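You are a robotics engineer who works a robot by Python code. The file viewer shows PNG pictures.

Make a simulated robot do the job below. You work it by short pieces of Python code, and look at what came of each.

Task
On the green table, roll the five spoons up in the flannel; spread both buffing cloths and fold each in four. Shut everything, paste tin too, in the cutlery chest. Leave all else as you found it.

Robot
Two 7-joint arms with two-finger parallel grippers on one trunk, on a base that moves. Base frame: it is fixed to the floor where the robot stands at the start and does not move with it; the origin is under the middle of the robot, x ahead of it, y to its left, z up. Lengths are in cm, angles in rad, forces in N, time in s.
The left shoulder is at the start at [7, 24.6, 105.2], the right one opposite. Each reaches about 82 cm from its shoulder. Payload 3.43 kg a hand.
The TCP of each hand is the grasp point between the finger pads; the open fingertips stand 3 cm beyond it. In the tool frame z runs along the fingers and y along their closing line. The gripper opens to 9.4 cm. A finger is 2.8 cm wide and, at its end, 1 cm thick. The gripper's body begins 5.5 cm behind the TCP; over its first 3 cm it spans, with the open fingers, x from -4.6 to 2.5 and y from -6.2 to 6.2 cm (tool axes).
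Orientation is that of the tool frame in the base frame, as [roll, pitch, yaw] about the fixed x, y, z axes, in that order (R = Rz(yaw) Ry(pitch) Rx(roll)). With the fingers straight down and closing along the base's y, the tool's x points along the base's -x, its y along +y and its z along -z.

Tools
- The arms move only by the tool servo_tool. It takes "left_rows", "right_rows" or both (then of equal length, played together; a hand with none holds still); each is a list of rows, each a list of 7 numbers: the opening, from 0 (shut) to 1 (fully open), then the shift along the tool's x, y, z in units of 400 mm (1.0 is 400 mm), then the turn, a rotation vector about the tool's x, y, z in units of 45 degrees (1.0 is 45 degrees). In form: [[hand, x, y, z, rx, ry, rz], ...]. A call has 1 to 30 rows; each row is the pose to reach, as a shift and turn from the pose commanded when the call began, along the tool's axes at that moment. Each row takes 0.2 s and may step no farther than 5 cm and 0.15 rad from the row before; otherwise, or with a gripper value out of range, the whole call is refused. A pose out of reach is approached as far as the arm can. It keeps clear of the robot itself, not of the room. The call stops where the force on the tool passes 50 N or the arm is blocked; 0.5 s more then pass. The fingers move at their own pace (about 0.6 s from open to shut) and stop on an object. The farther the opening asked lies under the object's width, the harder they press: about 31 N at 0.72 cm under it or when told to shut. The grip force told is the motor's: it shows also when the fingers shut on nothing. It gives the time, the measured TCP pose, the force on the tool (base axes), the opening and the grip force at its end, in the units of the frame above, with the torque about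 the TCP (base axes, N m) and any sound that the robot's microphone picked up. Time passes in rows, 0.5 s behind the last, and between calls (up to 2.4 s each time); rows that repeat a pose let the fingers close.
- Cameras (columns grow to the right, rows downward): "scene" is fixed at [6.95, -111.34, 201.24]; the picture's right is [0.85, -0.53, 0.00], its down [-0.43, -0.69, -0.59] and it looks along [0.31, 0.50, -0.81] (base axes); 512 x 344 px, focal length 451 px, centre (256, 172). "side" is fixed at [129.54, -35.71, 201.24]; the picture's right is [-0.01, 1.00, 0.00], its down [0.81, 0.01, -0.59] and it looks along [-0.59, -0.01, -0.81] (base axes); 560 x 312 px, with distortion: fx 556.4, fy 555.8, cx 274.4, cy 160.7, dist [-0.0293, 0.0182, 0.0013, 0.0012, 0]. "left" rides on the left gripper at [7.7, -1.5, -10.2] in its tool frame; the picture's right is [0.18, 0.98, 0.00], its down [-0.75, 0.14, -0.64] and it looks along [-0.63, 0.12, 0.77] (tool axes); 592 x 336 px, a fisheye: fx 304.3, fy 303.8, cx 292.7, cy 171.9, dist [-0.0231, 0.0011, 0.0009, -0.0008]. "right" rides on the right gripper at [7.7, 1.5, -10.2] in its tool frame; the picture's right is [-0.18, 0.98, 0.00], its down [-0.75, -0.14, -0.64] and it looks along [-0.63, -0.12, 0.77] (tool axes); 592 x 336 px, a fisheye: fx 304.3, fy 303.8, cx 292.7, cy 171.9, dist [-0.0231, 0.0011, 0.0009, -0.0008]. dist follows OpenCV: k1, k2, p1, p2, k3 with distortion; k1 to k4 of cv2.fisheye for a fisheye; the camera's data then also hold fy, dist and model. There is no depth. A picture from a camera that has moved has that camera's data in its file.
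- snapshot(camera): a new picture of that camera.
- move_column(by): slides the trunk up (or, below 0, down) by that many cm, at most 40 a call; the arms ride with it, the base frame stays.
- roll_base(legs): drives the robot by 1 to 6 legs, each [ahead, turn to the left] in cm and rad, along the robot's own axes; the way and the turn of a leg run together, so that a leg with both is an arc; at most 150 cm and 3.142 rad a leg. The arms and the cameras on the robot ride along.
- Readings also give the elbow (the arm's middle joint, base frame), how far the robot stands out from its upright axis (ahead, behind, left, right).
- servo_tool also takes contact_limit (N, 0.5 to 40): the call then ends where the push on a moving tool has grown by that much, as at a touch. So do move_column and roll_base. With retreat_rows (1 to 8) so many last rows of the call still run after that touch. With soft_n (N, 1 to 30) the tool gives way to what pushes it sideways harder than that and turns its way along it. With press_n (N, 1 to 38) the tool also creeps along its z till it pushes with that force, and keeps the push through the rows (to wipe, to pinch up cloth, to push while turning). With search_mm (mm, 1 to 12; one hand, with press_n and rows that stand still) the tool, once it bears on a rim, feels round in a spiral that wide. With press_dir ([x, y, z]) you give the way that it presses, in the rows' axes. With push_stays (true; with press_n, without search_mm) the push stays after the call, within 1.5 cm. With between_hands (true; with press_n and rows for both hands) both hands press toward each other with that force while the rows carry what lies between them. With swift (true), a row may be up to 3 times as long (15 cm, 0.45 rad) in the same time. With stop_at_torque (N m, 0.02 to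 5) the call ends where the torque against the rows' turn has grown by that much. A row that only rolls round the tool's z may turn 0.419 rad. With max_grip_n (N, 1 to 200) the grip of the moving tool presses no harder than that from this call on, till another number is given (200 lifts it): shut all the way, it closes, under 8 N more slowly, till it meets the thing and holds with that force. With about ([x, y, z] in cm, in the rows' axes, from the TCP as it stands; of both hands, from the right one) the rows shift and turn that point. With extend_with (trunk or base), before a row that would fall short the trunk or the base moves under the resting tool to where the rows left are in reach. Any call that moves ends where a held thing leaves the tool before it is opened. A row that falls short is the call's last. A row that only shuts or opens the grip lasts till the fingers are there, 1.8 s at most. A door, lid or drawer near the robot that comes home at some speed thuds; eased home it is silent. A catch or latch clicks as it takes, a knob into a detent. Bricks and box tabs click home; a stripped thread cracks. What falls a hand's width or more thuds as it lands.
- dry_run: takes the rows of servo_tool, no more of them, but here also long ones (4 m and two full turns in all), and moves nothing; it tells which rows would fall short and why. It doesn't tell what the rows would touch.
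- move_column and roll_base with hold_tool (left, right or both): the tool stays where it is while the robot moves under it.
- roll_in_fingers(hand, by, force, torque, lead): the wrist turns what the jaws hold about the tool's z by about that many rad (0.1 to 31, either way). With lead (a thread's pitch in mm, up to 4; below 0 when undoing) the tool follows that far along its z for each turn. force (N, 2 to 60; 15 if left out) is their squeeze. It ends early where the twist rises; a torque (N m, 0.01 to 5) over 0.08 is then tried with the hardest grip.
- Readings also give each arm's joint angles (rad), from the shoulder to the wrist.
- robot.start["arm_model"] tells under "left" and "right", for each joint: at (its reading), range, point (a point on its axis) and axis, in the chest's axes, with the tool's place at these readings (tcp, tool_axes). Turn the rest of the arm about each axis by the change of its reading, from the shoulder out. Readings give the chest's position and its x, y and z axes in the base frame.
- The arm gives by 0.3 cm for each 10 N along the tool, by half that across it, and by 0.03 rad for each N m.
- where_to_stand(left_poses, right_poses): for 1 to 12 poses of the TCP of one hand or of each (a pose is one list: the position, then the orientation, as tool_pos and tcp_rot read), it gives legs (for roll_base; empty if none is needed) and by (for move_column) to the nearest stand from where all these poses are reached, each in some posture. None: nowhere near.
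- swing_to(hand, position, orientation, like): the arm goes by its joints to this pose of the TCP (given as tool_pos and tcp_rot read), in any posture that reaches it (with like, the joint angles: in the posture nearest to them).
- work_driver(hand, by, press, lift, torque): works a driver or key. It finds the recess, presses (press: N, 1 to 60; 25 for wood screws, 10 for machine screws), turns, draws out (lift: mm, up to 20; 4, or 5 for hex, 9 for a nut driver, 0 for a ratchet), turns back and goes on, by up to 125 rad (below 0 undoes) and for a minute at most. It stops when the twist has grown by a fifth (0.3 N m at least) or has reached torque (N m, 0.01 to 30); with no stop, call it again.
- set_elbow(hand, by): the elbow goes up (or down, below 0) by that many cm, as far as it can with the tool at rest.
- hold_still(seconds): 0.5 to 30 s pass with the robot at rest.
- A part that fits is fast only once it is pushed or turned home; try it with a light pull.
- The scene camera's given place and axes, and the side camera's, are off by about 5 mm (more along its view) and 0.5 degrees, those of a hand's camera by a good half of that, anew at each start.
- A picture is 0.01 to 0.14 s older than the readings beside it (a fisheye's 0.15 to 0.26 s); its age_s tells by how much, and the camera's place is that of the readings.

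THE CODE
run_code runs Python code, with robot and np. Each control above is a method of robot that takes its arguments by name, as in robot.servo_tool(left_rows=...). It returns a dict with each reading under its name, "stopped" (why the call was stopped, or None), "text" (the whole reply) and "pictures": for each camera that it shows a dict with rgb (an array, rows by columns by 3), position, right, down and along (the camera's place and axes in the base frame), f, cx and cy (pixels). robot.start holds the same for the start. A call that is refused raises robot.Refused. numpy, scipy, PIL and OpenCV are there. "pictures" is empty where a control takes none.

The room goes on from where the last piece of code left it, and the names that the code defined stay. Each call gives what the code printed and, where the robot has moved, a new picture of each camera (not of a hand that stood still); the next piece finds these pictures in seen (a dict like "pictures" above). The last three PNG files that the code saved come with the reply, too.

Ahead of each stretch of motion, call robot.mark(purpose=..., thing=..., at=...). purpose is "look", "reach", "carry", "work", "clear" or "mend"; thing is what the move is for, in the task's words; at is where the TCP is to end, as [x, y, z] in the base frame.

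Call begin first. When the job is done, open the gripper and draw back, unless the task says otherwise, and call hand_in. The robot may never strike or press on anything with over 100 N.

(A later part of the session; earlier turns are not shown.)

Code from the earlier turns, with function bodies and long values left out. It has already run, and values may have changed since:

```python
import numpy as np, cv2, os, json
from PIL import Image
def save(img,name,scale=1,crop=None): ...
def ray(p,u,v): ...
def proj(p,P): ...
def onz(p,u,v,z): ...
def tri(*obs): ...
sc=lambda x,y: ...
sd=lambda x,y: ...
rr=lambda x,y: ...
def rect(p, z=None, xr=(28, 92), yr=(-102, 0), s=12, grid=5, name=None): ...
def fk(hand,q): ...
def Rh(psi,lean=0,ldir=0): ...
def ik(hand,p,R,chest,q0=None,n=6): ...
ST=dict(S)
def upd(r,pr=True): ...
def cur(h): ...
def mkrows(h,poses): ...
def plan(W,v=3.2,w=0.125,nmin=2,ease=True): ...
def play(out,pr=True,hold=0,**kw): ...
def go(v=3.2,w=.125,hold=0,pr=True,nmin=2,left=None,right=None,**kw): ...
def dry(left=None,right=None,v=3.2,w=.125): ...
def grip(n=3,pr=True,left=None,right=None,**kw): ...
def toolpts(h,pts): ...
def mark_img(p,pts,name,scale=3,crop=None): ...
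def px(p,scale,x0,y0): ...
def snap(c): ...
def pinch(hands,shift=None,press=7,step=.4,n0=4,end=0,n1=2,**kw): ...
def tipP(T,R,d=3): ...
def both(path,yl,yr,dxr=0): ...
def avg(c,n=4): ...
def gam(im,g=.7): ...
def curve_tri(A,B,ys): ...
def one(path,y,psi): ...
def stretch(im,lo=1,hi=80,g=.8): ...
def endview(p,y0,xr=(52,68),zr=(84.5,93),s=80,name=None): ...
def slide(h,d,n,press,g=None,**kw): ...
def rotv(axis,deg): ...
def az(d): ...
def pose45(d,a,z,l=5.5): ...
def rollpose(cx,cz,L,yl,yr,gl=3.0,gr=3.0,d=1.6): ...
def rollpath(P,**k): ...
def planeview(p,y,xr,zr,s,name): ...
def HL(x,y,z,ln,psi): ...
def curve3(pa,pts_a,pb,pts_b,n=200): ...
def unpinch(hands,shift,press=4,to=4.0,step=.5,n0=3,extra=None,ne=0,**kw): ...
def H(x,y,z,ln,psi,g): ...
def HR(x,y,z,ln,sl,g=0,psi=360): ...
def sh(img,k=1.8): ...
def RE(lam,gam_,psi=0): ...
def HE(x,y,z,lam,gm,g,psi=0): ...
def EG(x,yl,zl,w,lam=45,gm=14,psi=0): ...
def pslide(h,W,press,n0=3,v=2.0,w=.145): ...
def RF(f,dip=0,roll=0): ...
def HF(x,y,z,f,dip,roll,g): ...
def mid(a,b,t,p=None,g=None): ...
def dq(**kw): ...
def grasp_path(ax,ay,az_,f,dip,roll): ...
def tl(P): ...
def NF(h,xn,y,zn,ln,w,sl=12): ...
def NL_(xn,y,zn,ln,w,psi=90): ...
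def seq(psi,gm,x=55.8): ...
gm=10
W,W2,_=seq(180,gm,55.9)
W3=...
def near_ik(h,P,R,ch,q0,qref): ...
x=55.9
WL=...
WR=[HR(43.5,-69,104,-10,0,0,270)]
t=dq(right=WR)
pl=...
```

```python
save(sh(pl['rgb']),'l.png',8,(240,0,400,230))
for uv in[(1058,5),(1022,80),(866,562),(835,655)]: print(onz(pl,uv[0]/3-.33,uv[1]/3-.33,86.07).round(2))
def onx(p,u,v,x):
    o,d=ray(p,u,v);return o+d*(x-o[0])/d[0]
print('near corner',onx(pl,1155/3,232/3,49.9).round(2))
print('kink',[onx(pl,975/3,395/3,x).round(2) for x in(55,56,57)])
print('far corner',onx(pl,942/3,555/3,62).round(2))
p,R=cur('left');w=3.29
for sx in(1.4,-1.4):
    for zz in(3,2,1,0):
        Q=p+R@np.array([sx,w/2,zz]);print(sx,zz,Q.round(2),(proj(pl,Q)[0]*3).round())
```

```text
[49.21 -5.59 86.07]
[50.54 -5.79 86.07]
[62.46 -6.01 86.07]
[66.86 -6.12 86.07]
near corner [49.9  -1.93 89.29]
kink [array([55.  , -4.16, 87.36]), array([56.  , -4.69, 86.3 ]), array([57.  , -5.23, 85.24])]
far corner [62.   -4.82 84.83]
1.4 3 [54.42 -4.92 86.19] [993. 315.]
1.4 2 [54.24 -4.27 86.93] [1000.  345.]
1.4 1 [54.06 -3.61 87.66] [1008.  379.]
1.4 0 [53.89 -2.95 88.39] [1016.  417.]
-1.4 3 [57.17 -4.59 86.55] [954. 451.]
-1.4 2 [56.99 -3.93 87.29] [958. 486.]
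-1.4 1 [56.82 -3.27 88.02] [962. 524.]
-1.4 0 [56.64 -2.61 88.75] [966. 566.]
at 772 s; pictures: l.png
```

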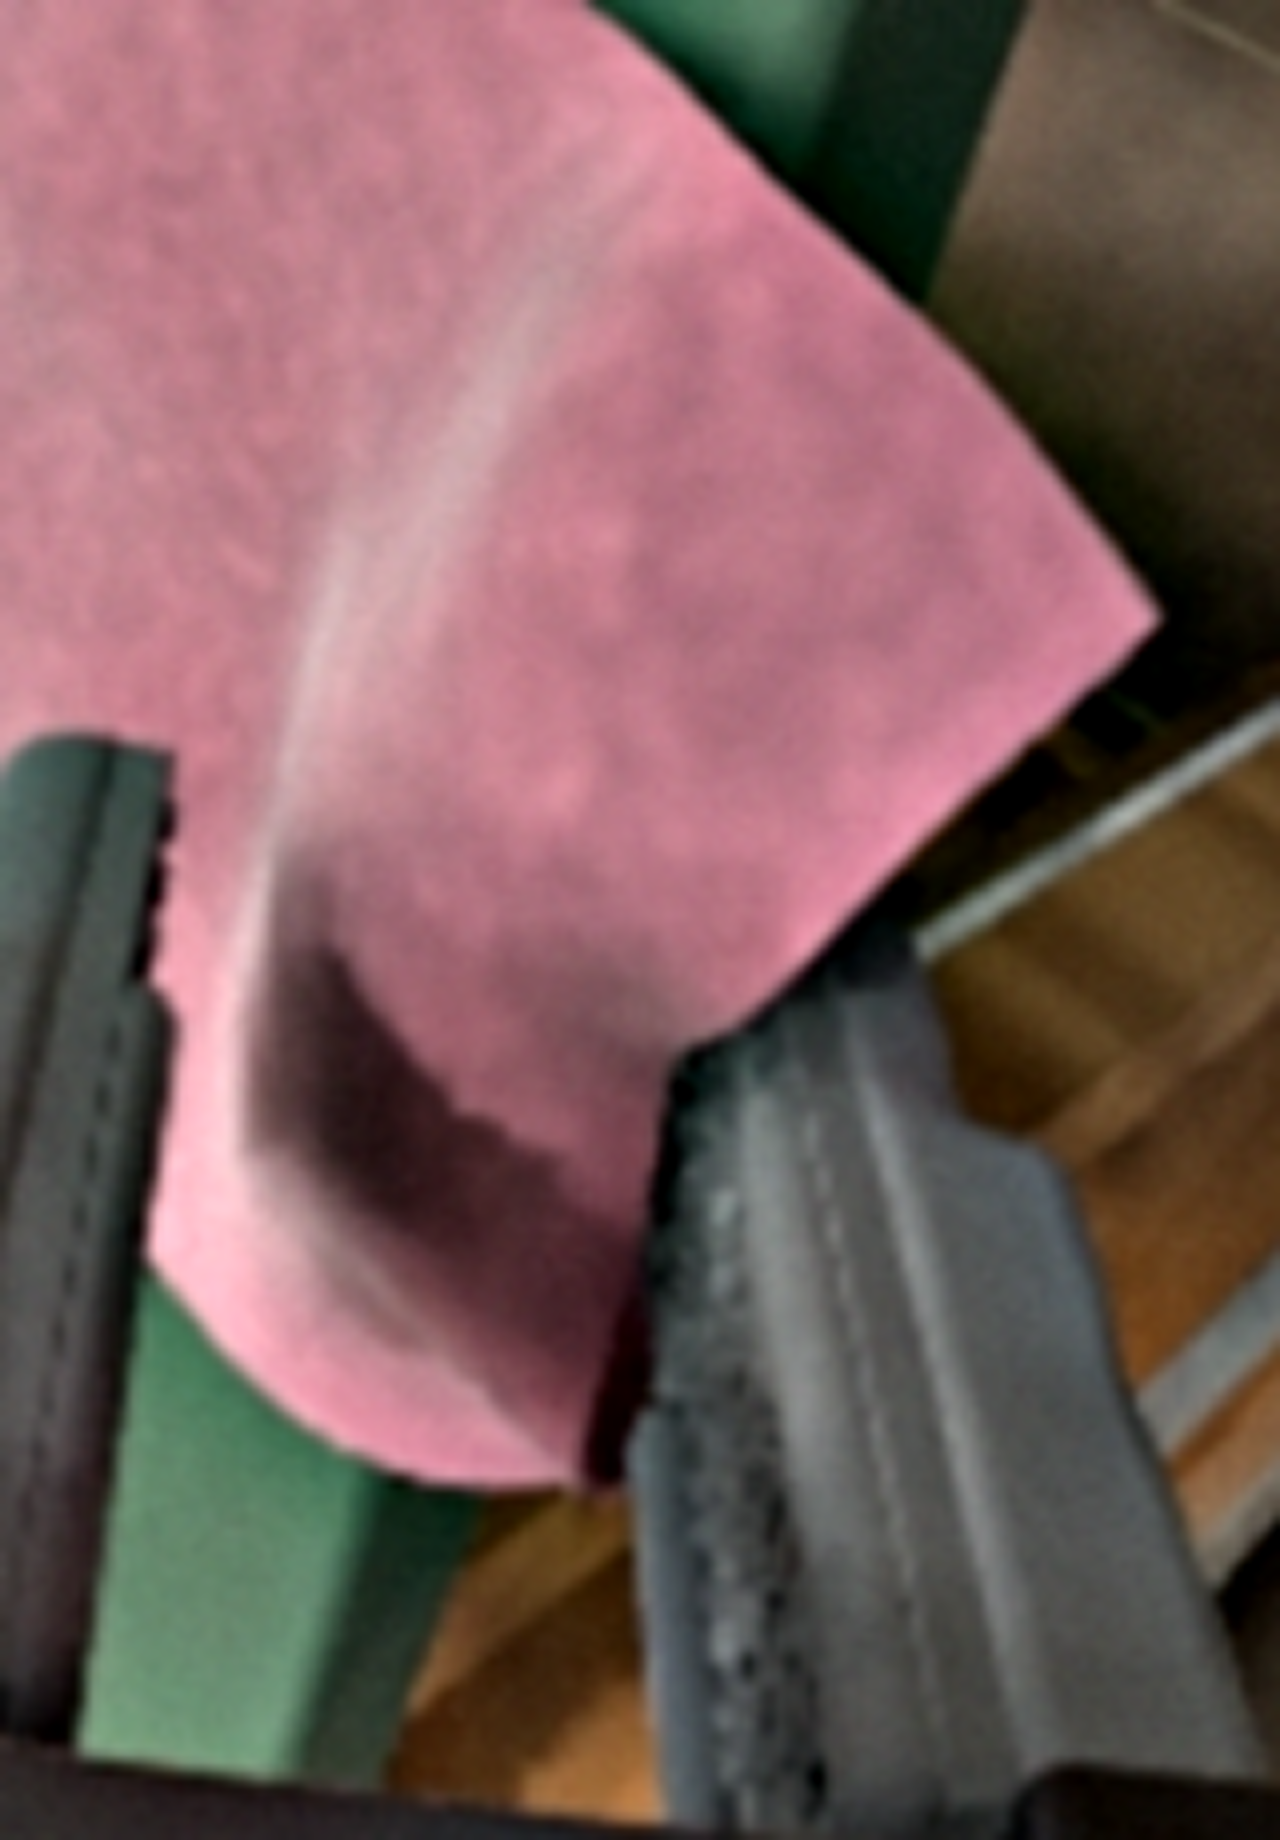

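```python
robot.mark(purpose='reach',thing='pink buffing cloth',at=[55.2,-3,89])
WL=[EG(56.1,-4.3,86.7,3.3,54,15,180),EG(56.3,-3.9,87.2,3.3,65,20,180)]
t=dq(left=WL,v=1.0,w=.08);print(t)
print(ik('left',WL[-1][0],WL[-1][1],np.array(ST['chest position']),ST['left_joint angles']))
if 'every row is in reach' in t:
    go(left=WL,v=1.0,w=.08,hold=1)
    pl=avg('left',3)
    save(sh(pl['rgb']),'l.png',5,(170,0,450,230))
```

```text
every row is in reach
(np.float64(0.0), array([ 1.55,  1.38,  0.74,  0.85,  0.75, -1.96, -0.2 ]), array([ 29.,  -7., 115.]))
t 774.0 stopped: None
  left [55.26, -2.05, 89.9] [-1.986, 0.145, -2.822] F [0.9, -0.9, -1.0] w 3.29 g 0.0 q [ 1.47  1.41  0.88  0.86  0.69 -1.95 -0.18] el [28.6, -6.6, 114.6]
  right [49.86, -69.04, 106.99] [-2.967, -0.005, -1.569] F [0.4, 0.5, -0.2] w 0.0 g 24.1 q [ 2.04  0.76  1.44  2.32 -0.8  -1.79  0.51] el [41.8, -102.2, 127.4]
at 774 s; pictures: scene, left, side, l.png
```

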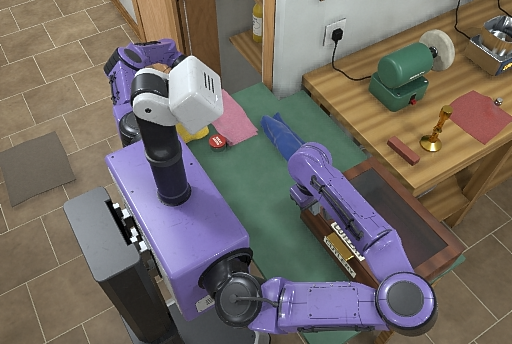

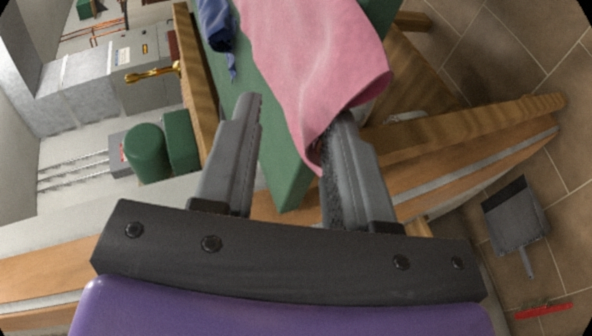

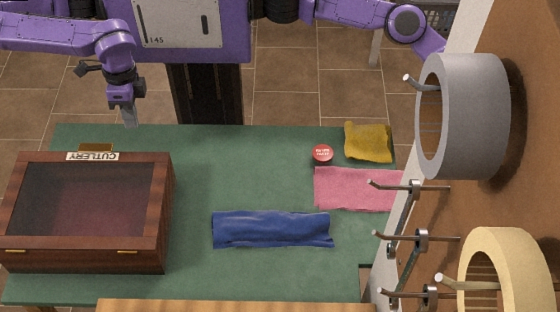

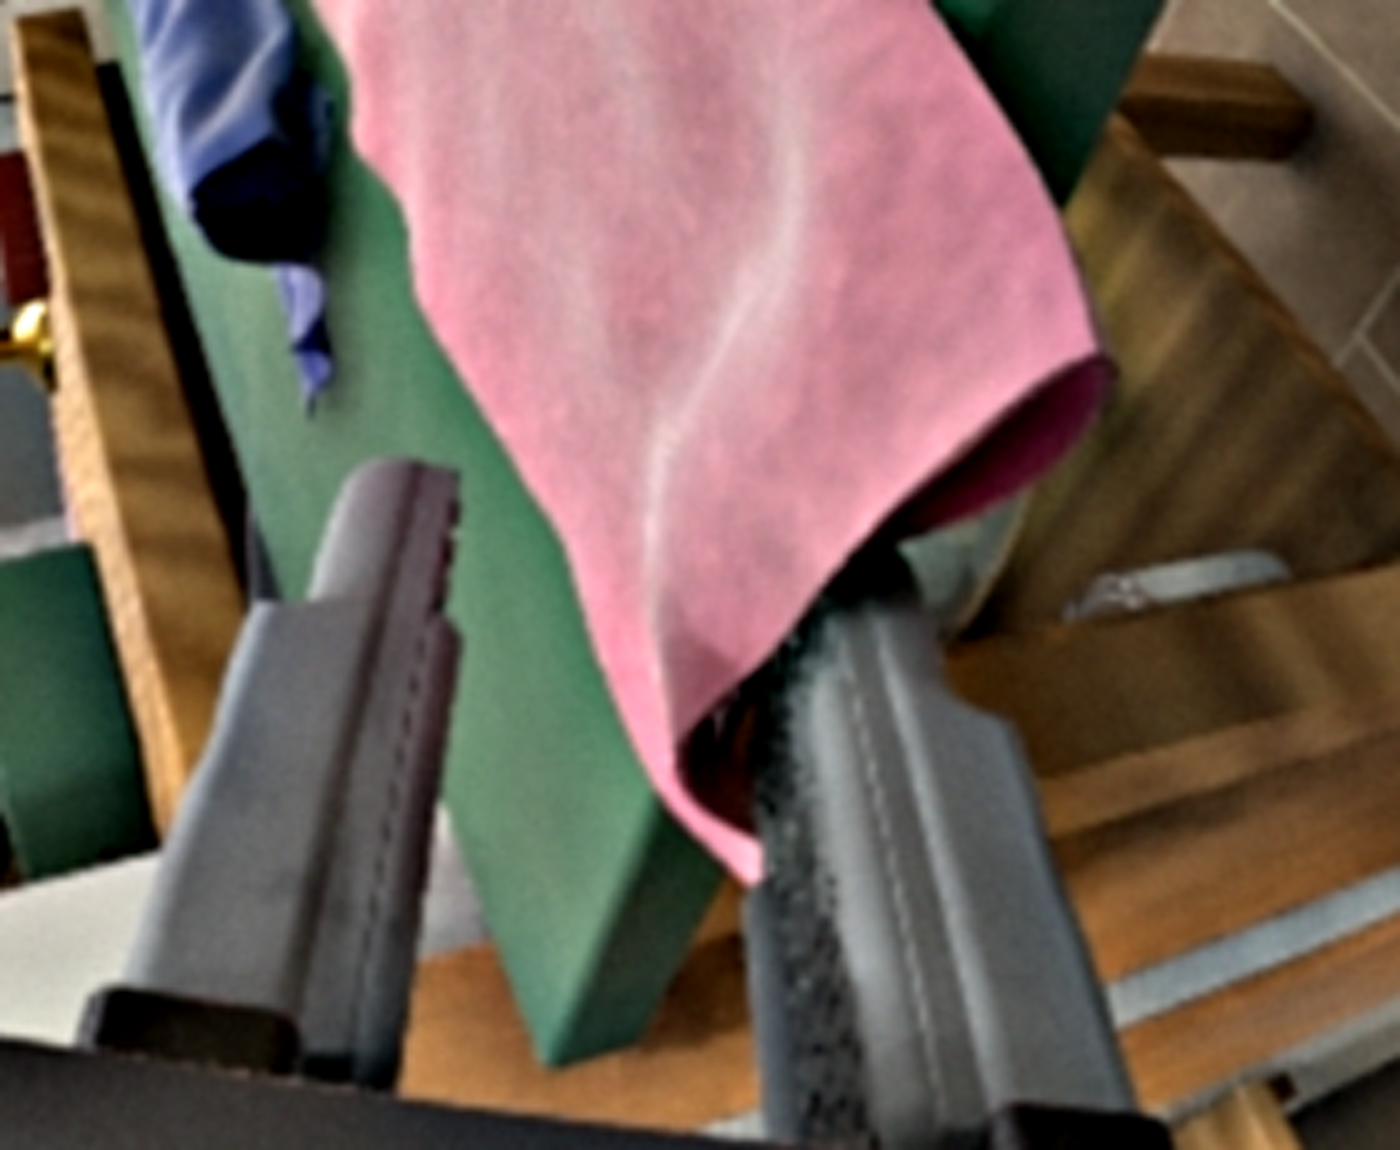

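```python
def padmark(pl,w,name,crop=(230,30,420,210),s=7):
    p,R=cur('left');x0,y0,x1,y1=crop
    im=cv2.resize(sh(pl['rgb'])[y0:y1,x0:x1],None,fx=s,fy=s,interpolation=cv2.INTER_CUBIC)
    for sx in(1.4,0,-1.4):
        for zz in(3,2,1,0):
            u,v=proj(pl,p+R@np.array([sx,w/2,zz]))[0];c=(int((u-x0+.5)*s),int((v-y0+.5)*s));cv2.circle(im,c,3,(255,255,0),-1)
            if sx: cv2.putText(im,str(3-zz),(c[0]+5,c[1]),0,.5,(255,255,0),1)
    Image.fromarray(im).save(name)
padmark(pl,3.29,'l0.png')
WL=[EG(56.5,-5.2,87.15,2.6,65,20,180)]
t=dq(left=WL,v=.6);print(t)
if 'every row is in reach' in t:
    go(left=WL,v=.6,hold=1)
    pl=avg('left',3);padmark(pl,ST['left_gripper_width'],'l.png')
```

```text
every row is in reach
t 775.2 stopped: None
  left [55.43, -3.16, 89.55] [-1.986, 0.145, -2.822] F [0.6, 0.2, -0.9] w 2.6 g 0.0 q [ 1.49  1.44  0.88  0.93  0.63 -1.89 -0.21] el [28.1, -6.5, 114.8]
  right [49.85, -69.04, 106.99] [-2.967, -0.005, -1.569] F [0.5, 0.7, 0.2] w 0.0 g 24.4 q [ 2.04  0.76  1.44  2.32 -0.8  -1.79  0.51] el [41.8, -102.2, 127.4]
at 775 s; pictures: scene, left, side, l0.png, l.png
```

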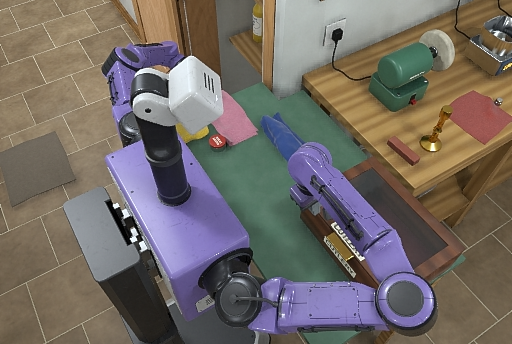

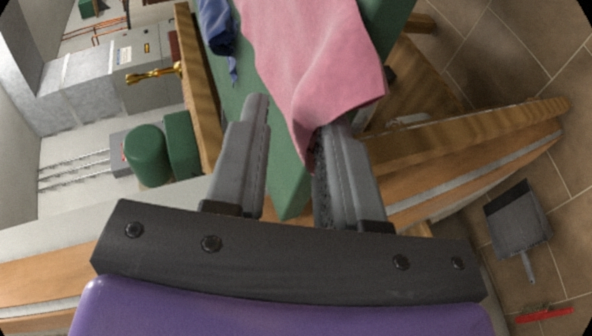

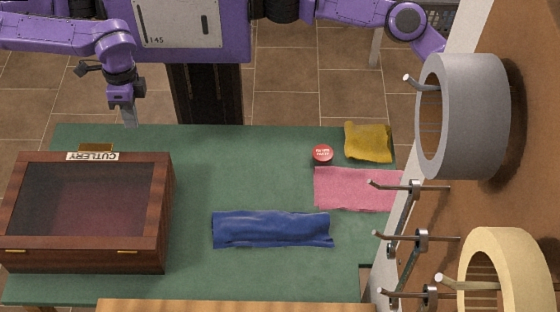

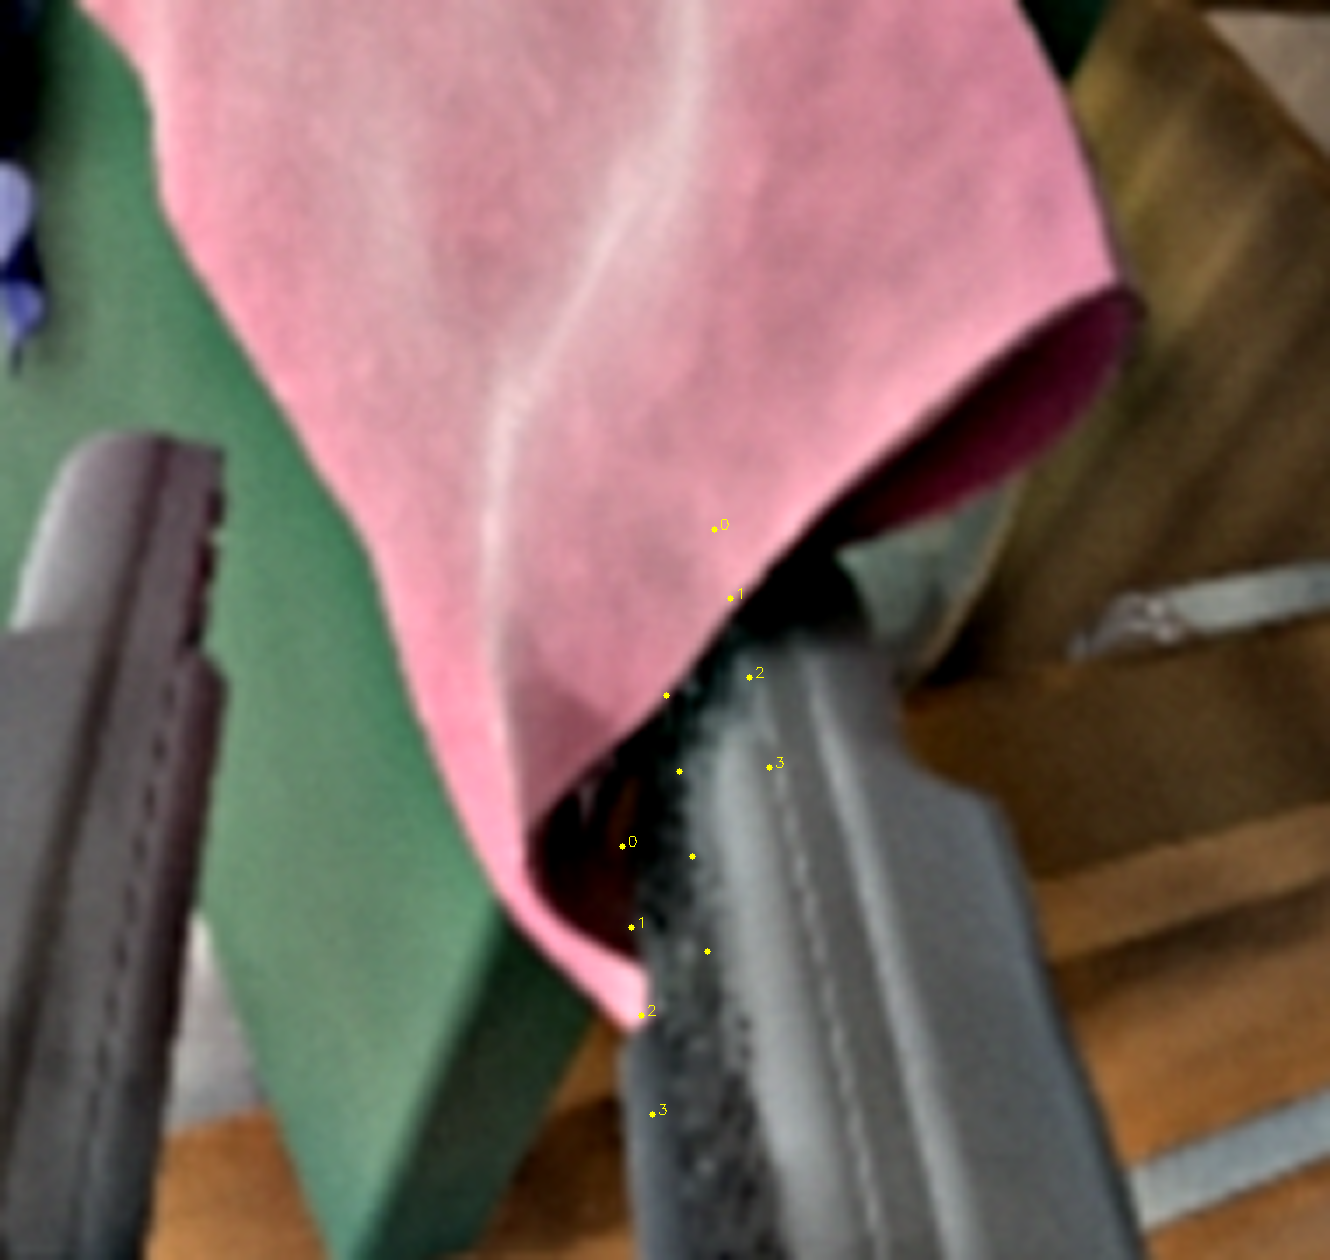

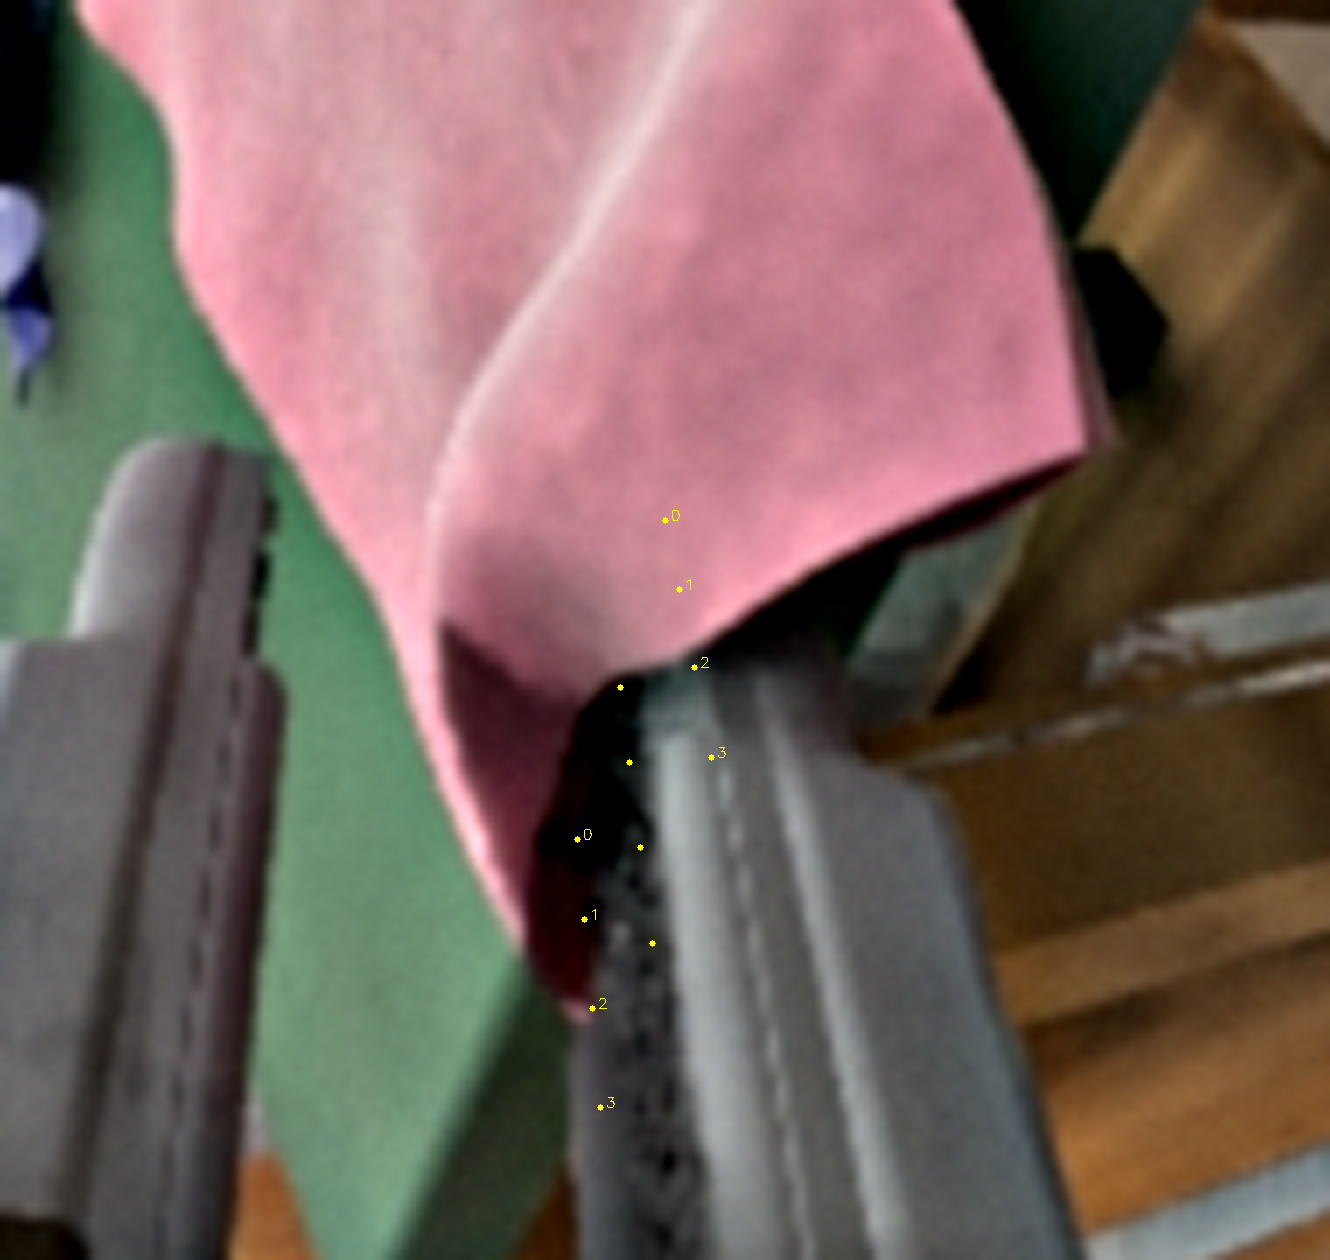

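```python
WL=[EG(55.3,-5.0,87.15,2.6,65,19,180),EG(54.6,-5.35,87.2,2.2,65,18,180)]
t=dq(left=WL,v=.7);print(t)
if 'every row is in reach' in t:
    go(left=WL,v=.7,hold=1)
    pl=avg('left',3);padmark(pl,ST['left_gripper_width'],'l.png')
```

```text
every row is in reach
t 776.9 stopped: None
  left [53.77, -3.26, 89.38] [-1.986, 0.136, -2.86] F [1.0, -0.3, -1.2] w 2.3 g 0.0 q [ 1.5   1.47  0.87  0.95  0.61 -1.92 -0.2 ] el [27.3, -6.3, 114.9]
  right [49.87, -69.04, 106.98] [-2.967, -0.005, -1.569] F [0.5, 0.4, 0.0] w 0.0 g 24.0 q [ 2.04  0.76  1.44  2.32 -0.8  -1.79  0.51] el [41.8, -102.2, 127.4]
at 777 s; pictures: scene, left, side, l.png
```

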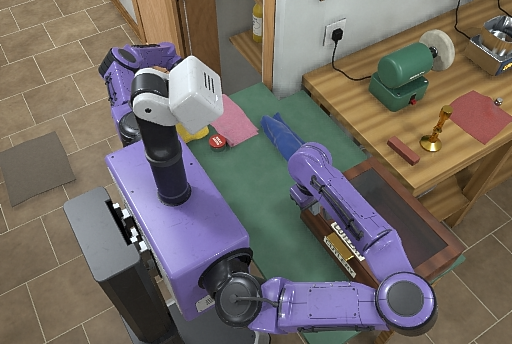

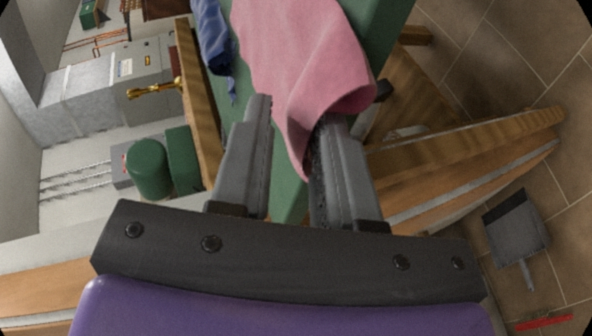

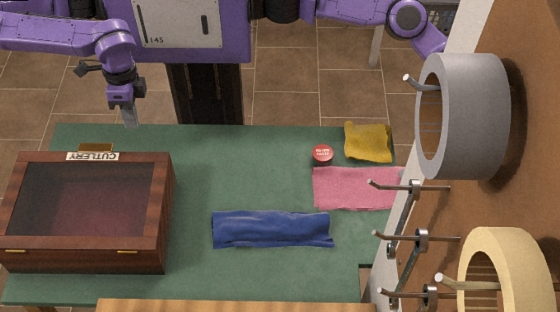

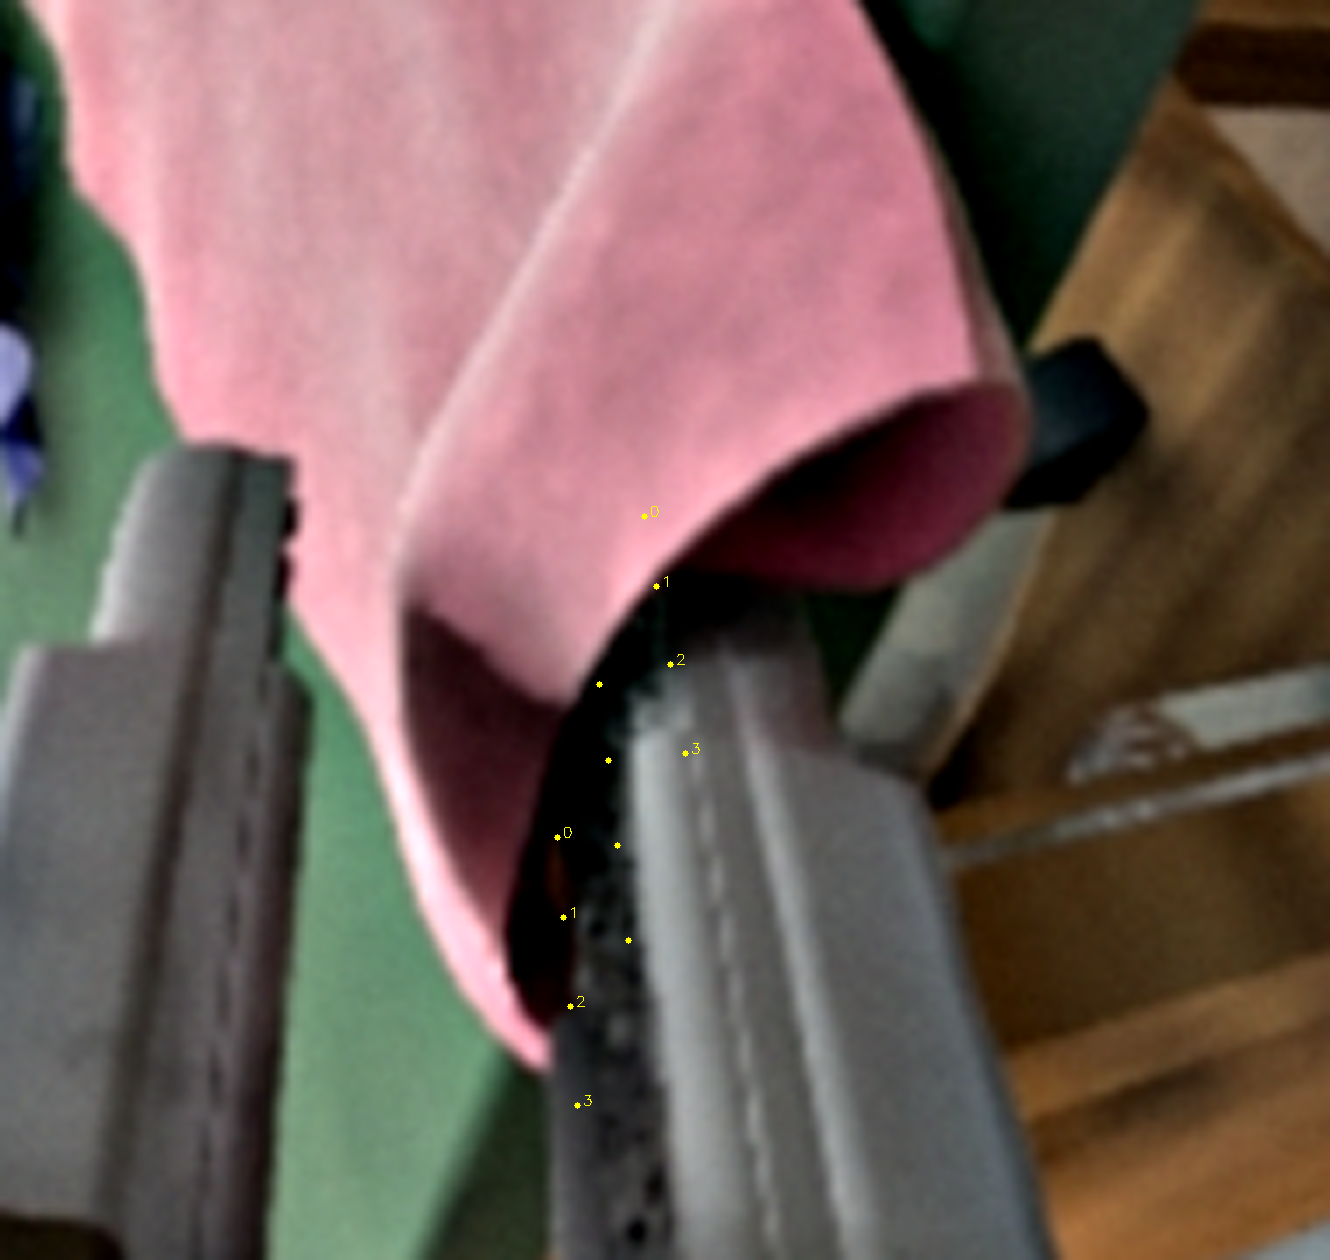

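```python
pl=avg('left',12)
im=pl['rgb'].astype(float)
g=(255*(im/255)**.45).astype(np.uint8)
save(g,'l.png',11,(270,60,390,195))
ps=avg('side',6);rect(ps,86.4,(42,68),(-32,4),30,2,'a.png')
```

```text
at 777 s; pictures: l.png, a.png
```

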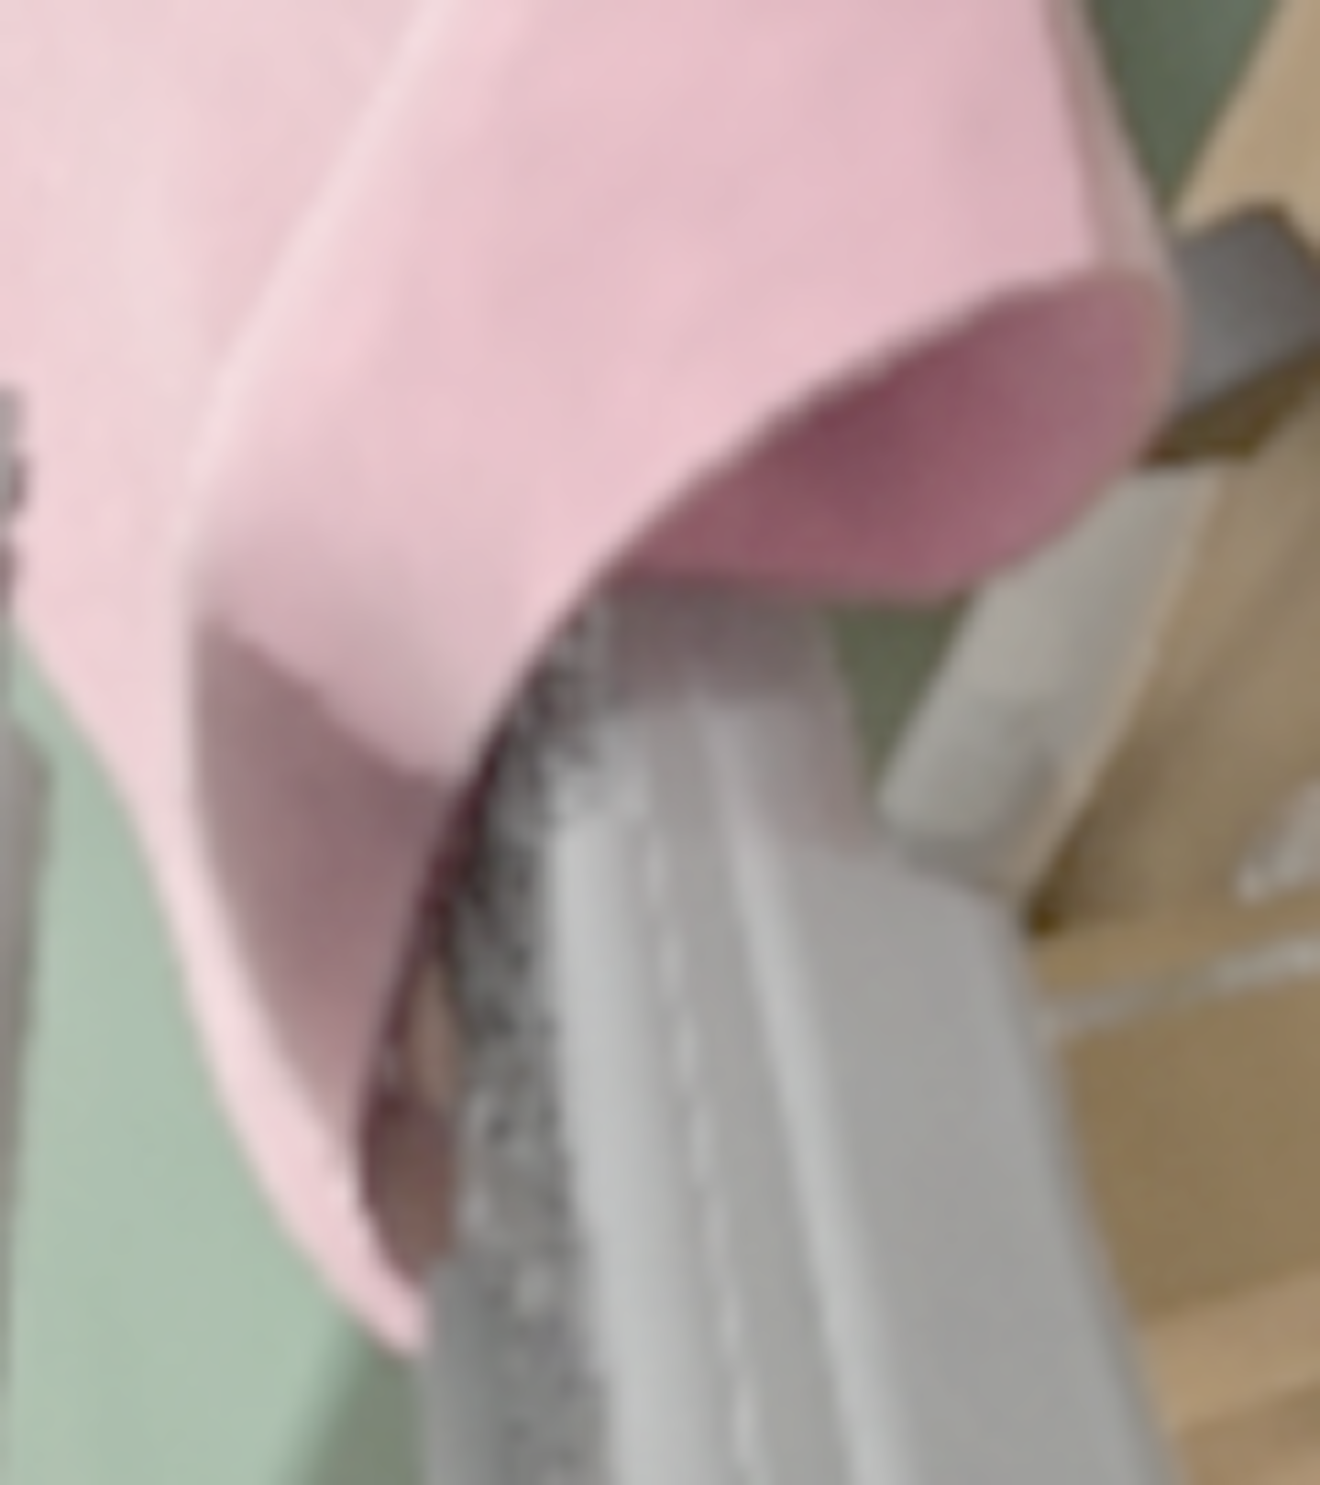

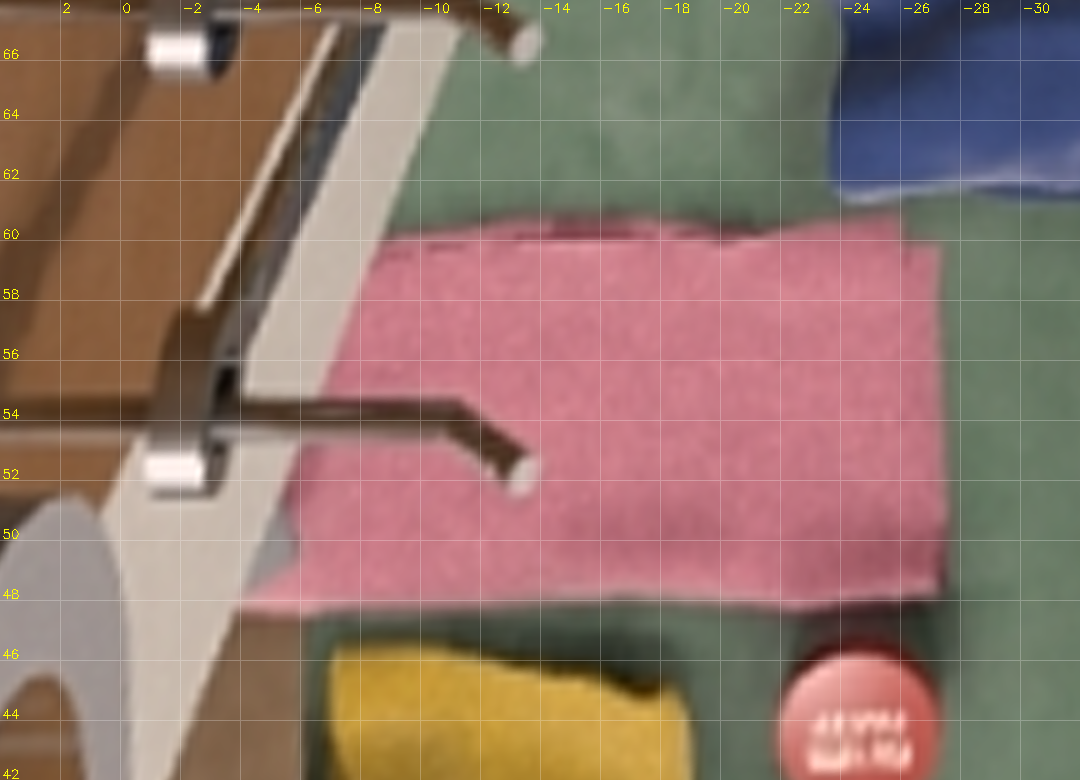

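```python
robot.mark(purpose='mend',thing='pink buffing cloth',at=[54.5,-2,86])
WL=[EG(55.0,-3.4,86.5,3.2,61,18,180),EG(55.0,-1.9,84.6,5.2,57,18,180),EG(55.0,-2.2,81.6,8.2,54,18,180)]
for P,R,w in WL: print(ik('left',P,R,np.array(ST['chest position']),ST['left_joint angles'])[1])
t=dq(left=WL,v=1.3);print(t)
if 'every row is in reach' in t:
    go(left=WL,v=1.3,hold=1)
    pl=avg('left',6);pl_a=pl
    save((255*(pl['rgb']/255)**.7).astype(np.uint8),'l.png',4,(150,0,500,260))
    ps=avg('side',6);rect(ps,86.4,(42,68),(-32,4),30,2,'a.png')
```

```text
[ 1.64  1.42  0.7   0.9   0.61 -1.91 -0.24]
[ 1.65  1.42  0.68  0.89  0.54 -1.84 -0.29]
[ 1.69  1.46  0.68  1.    0.39 -1.69 -0.35]
every row is in reach
t 778.6 stopped: None
  left [54.03, -2.3, 86.61] [-2.176, 0.181, -2.883] F [0.8, 0.0, -0.6] w 8.21 g 0.0 q [ 1.55  1.49  0.85  1.01  0.35 -1.69 -0.33] el [26.6, -6.2, 115.2]
  right [49.85, -69.04, 106.99] [-2.967, -0.005, -1.569] F [0.3, 1.0, -0.3] w 0.0 g 24.7 q [ 2.04  0.76  1.44  2.32 -0.8  -1.79  0.51] el [41.8, -102.2, 127.4]
at 779 s; pictures: scene, left, side, l.png, a.png
```

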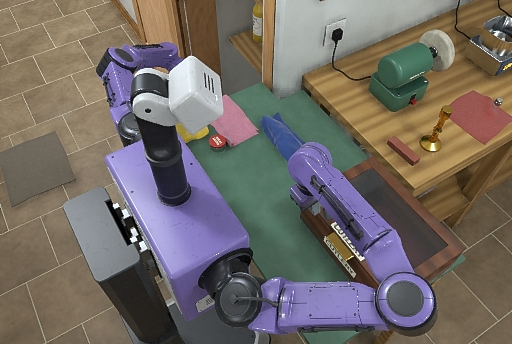

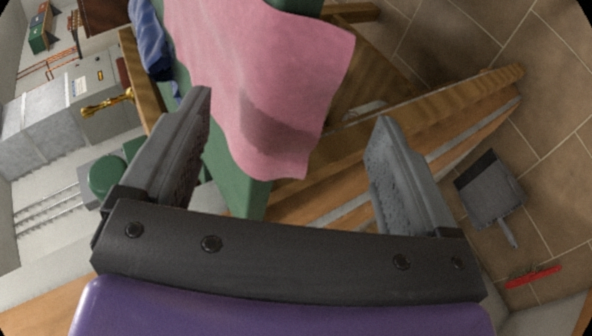

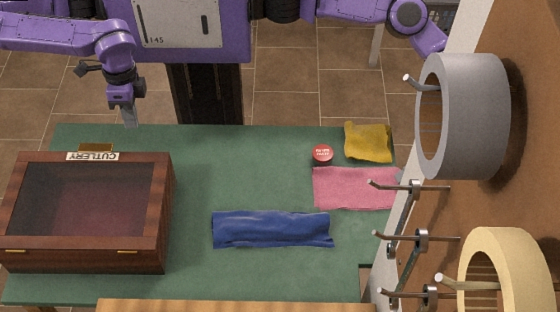

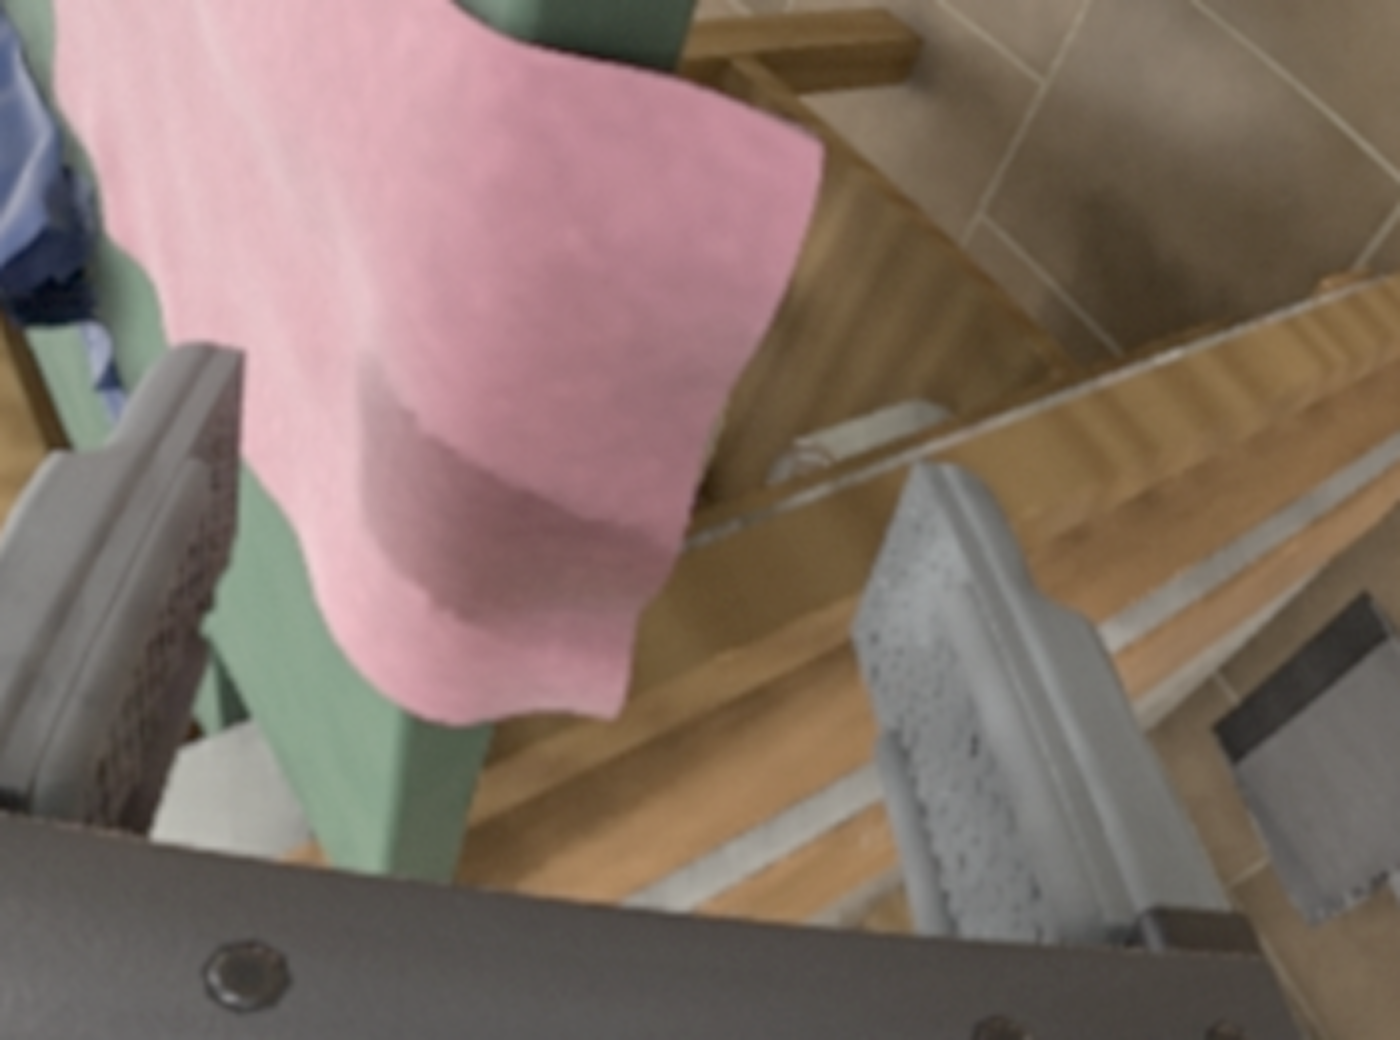

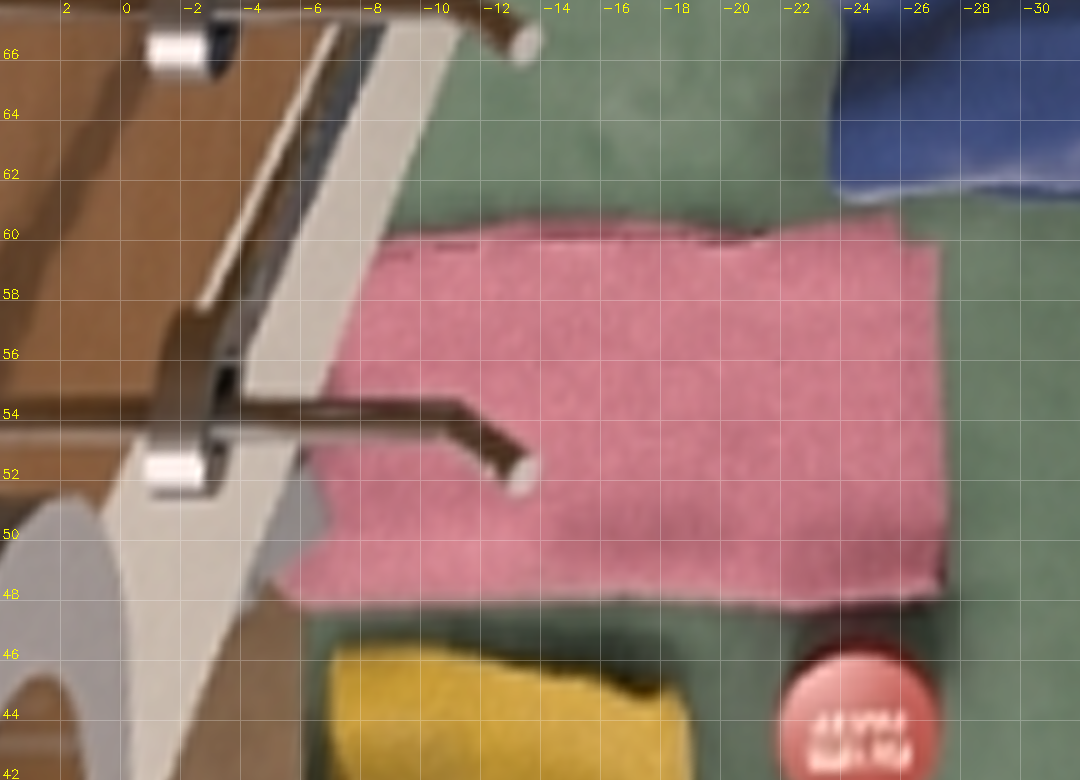

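```python
print(pl['position'])
for uv in[(822,150),(790,275),(735,385),(700,480),(685,550),(640,605),(618,715)]:
    o,d=ray(pl,150+uv[0]/4-.4,uv[1]/4-.4);out=[]
    for ts in np.arange(6,30,.02):
        P=o+d*ts;out.append((np.hypot(P[1]+5.9,P[2]-86.4),*P))
    out=np.array(out);s=np.sign(out[:,0]-3.6);i=np.where(s[1:]!=s[:-1])[0]
    print(uv,[out[k,1:].round(1) for k in i],'min',out[out[:,0].argmin()].round(1))
for uv in[(532,30),(400,730),(385,860)]: print(onz(pl,150+uv[0]/4-.4,uv[1]/4-.4,86.0).round(2))
print(onx(pl,355.1,37.1,48.9),onx(pl,304.1,178.4,61))
```

```text
[43.51  2.74 92.09]
(822, 150) [array([48.1, -2.4, 85.5]), array([49.7, -4.2, 83.2])] min [ 3.3 48.9 -3.3 84.4]
(790, 275) [array([49.5, -2.5, 85.2]), array([51.1, -3.8, 83.5])] min [ 3.4 50.3 -3.2 84.3]
(735, 385) [array([50.7, -2.4, 85.5]), array([53.1, -4.1, 83.3])] min [ 3.3 51.9 -3.3 84.4]
(700, 480) [array([52.1, -2.4, 85.4]), array([54.8, -4.1, 83.3])] min [ 3.3 53.5 -3.3 84.3]
(685, 550) [array([53.6, -2.6, 85. ]), array([55.7, -3.7, 83.6])] min [ 3.5 54.7 -3.1 84.3]
(640, 605) [array([54. , -2.4, 85.7]), array([58.2, -4.4, 83.1])] min [ 3.2 56.1 -3.4 84.4]
(618, 715) [array([57.3, -2.6, 85. ]), array([59.9, -3.6, 83.6])] min [ 3.5 58.6 -3.1 84.3]
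[48.78 -5.69 86.  ]
[62.69 -6.22 86.  ]
[68.75 -6.27 86.  ]
[48.9        -3.31788061 84.37302865] [61.         -4.00989853 83.08540516]
at 779 s; pictures: none, as the robot has not moved
```

```python
robot.mark(purpose='reach',thing='pink buffing cloth',at=[54.5,-3.3,88.6])
x=55.5
WL=[EG(x,-4.2,81.2,8.6,54,18,180),EG(x,-5.8,81.4,8.6,54,18,180),EG(x,-5.65,82.5,7.2,54,18,180),EG(x,-5.0,83.4,5.6,55,18,180),EG(x,-4.7,84.85,3.8,57,18,180),EG(x,-4.9,86.0,2.5,58,18,180)]
t=dq(left=WL,v=.9);print(t)
if 'every row is in reach' in t:
    go(left=WL,v=.9,hold=1)
    pl=avg('left',8)
    def padmark(pl,w,name,crop=(230,30,420,210),s=7):
        p,R=cur('left');x0,y0,x1,y1=crop
        im=cv2.resize((255*(pl['rgb']/255)**.55).astype(np.uint8)[y0:y1,x0:x1],None,fx=s,fy=s,interpolation=cv2.INTER_CUBIC)
        for sx in(1.4,0,-1.4):
            for zz in(3,2,1,0):
                u,v=proj(pl,p+R@np.array([sx,w/2,zz]))[0];c=(int((u-x0+.5)*s),int((v-y0+.5)*s));cv2.circle(im,c,3,(255,255,0),-1)
                if sx: cv2.putText(im,str(3-zz),(c[0]+5,c[1]),0,.5,(255,255,0),1)
        Image.fromarray(im).save(name)
    padmark(pl,ST['left_gripper_width'],'l.png')
```

```text
every row is in reach
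t 781.1 stopped: None
  left [54.5, -3.15, 88.55] [-2.107, 0.164, -2.871] F [0.6, -0.8, -1.2] w 2.46 g 0.0 q [ 1.59  1.5   0.86  1.02  0.39 -1.76 -0.25] el [26.3, -6.1, 115.39]
  right [49.85, -69.05, 106.99] [-2.967, -0.005, -1.569] F [0.8, 0.3, 0.2] w 0.0 g 24.6 q [ 2.04  0.76  1.44  2.32 -0.8  -1.79  0.51] el [41.8, -102.2, 127.4]
at 781 s; pictures: scene, left, side, l.png
```

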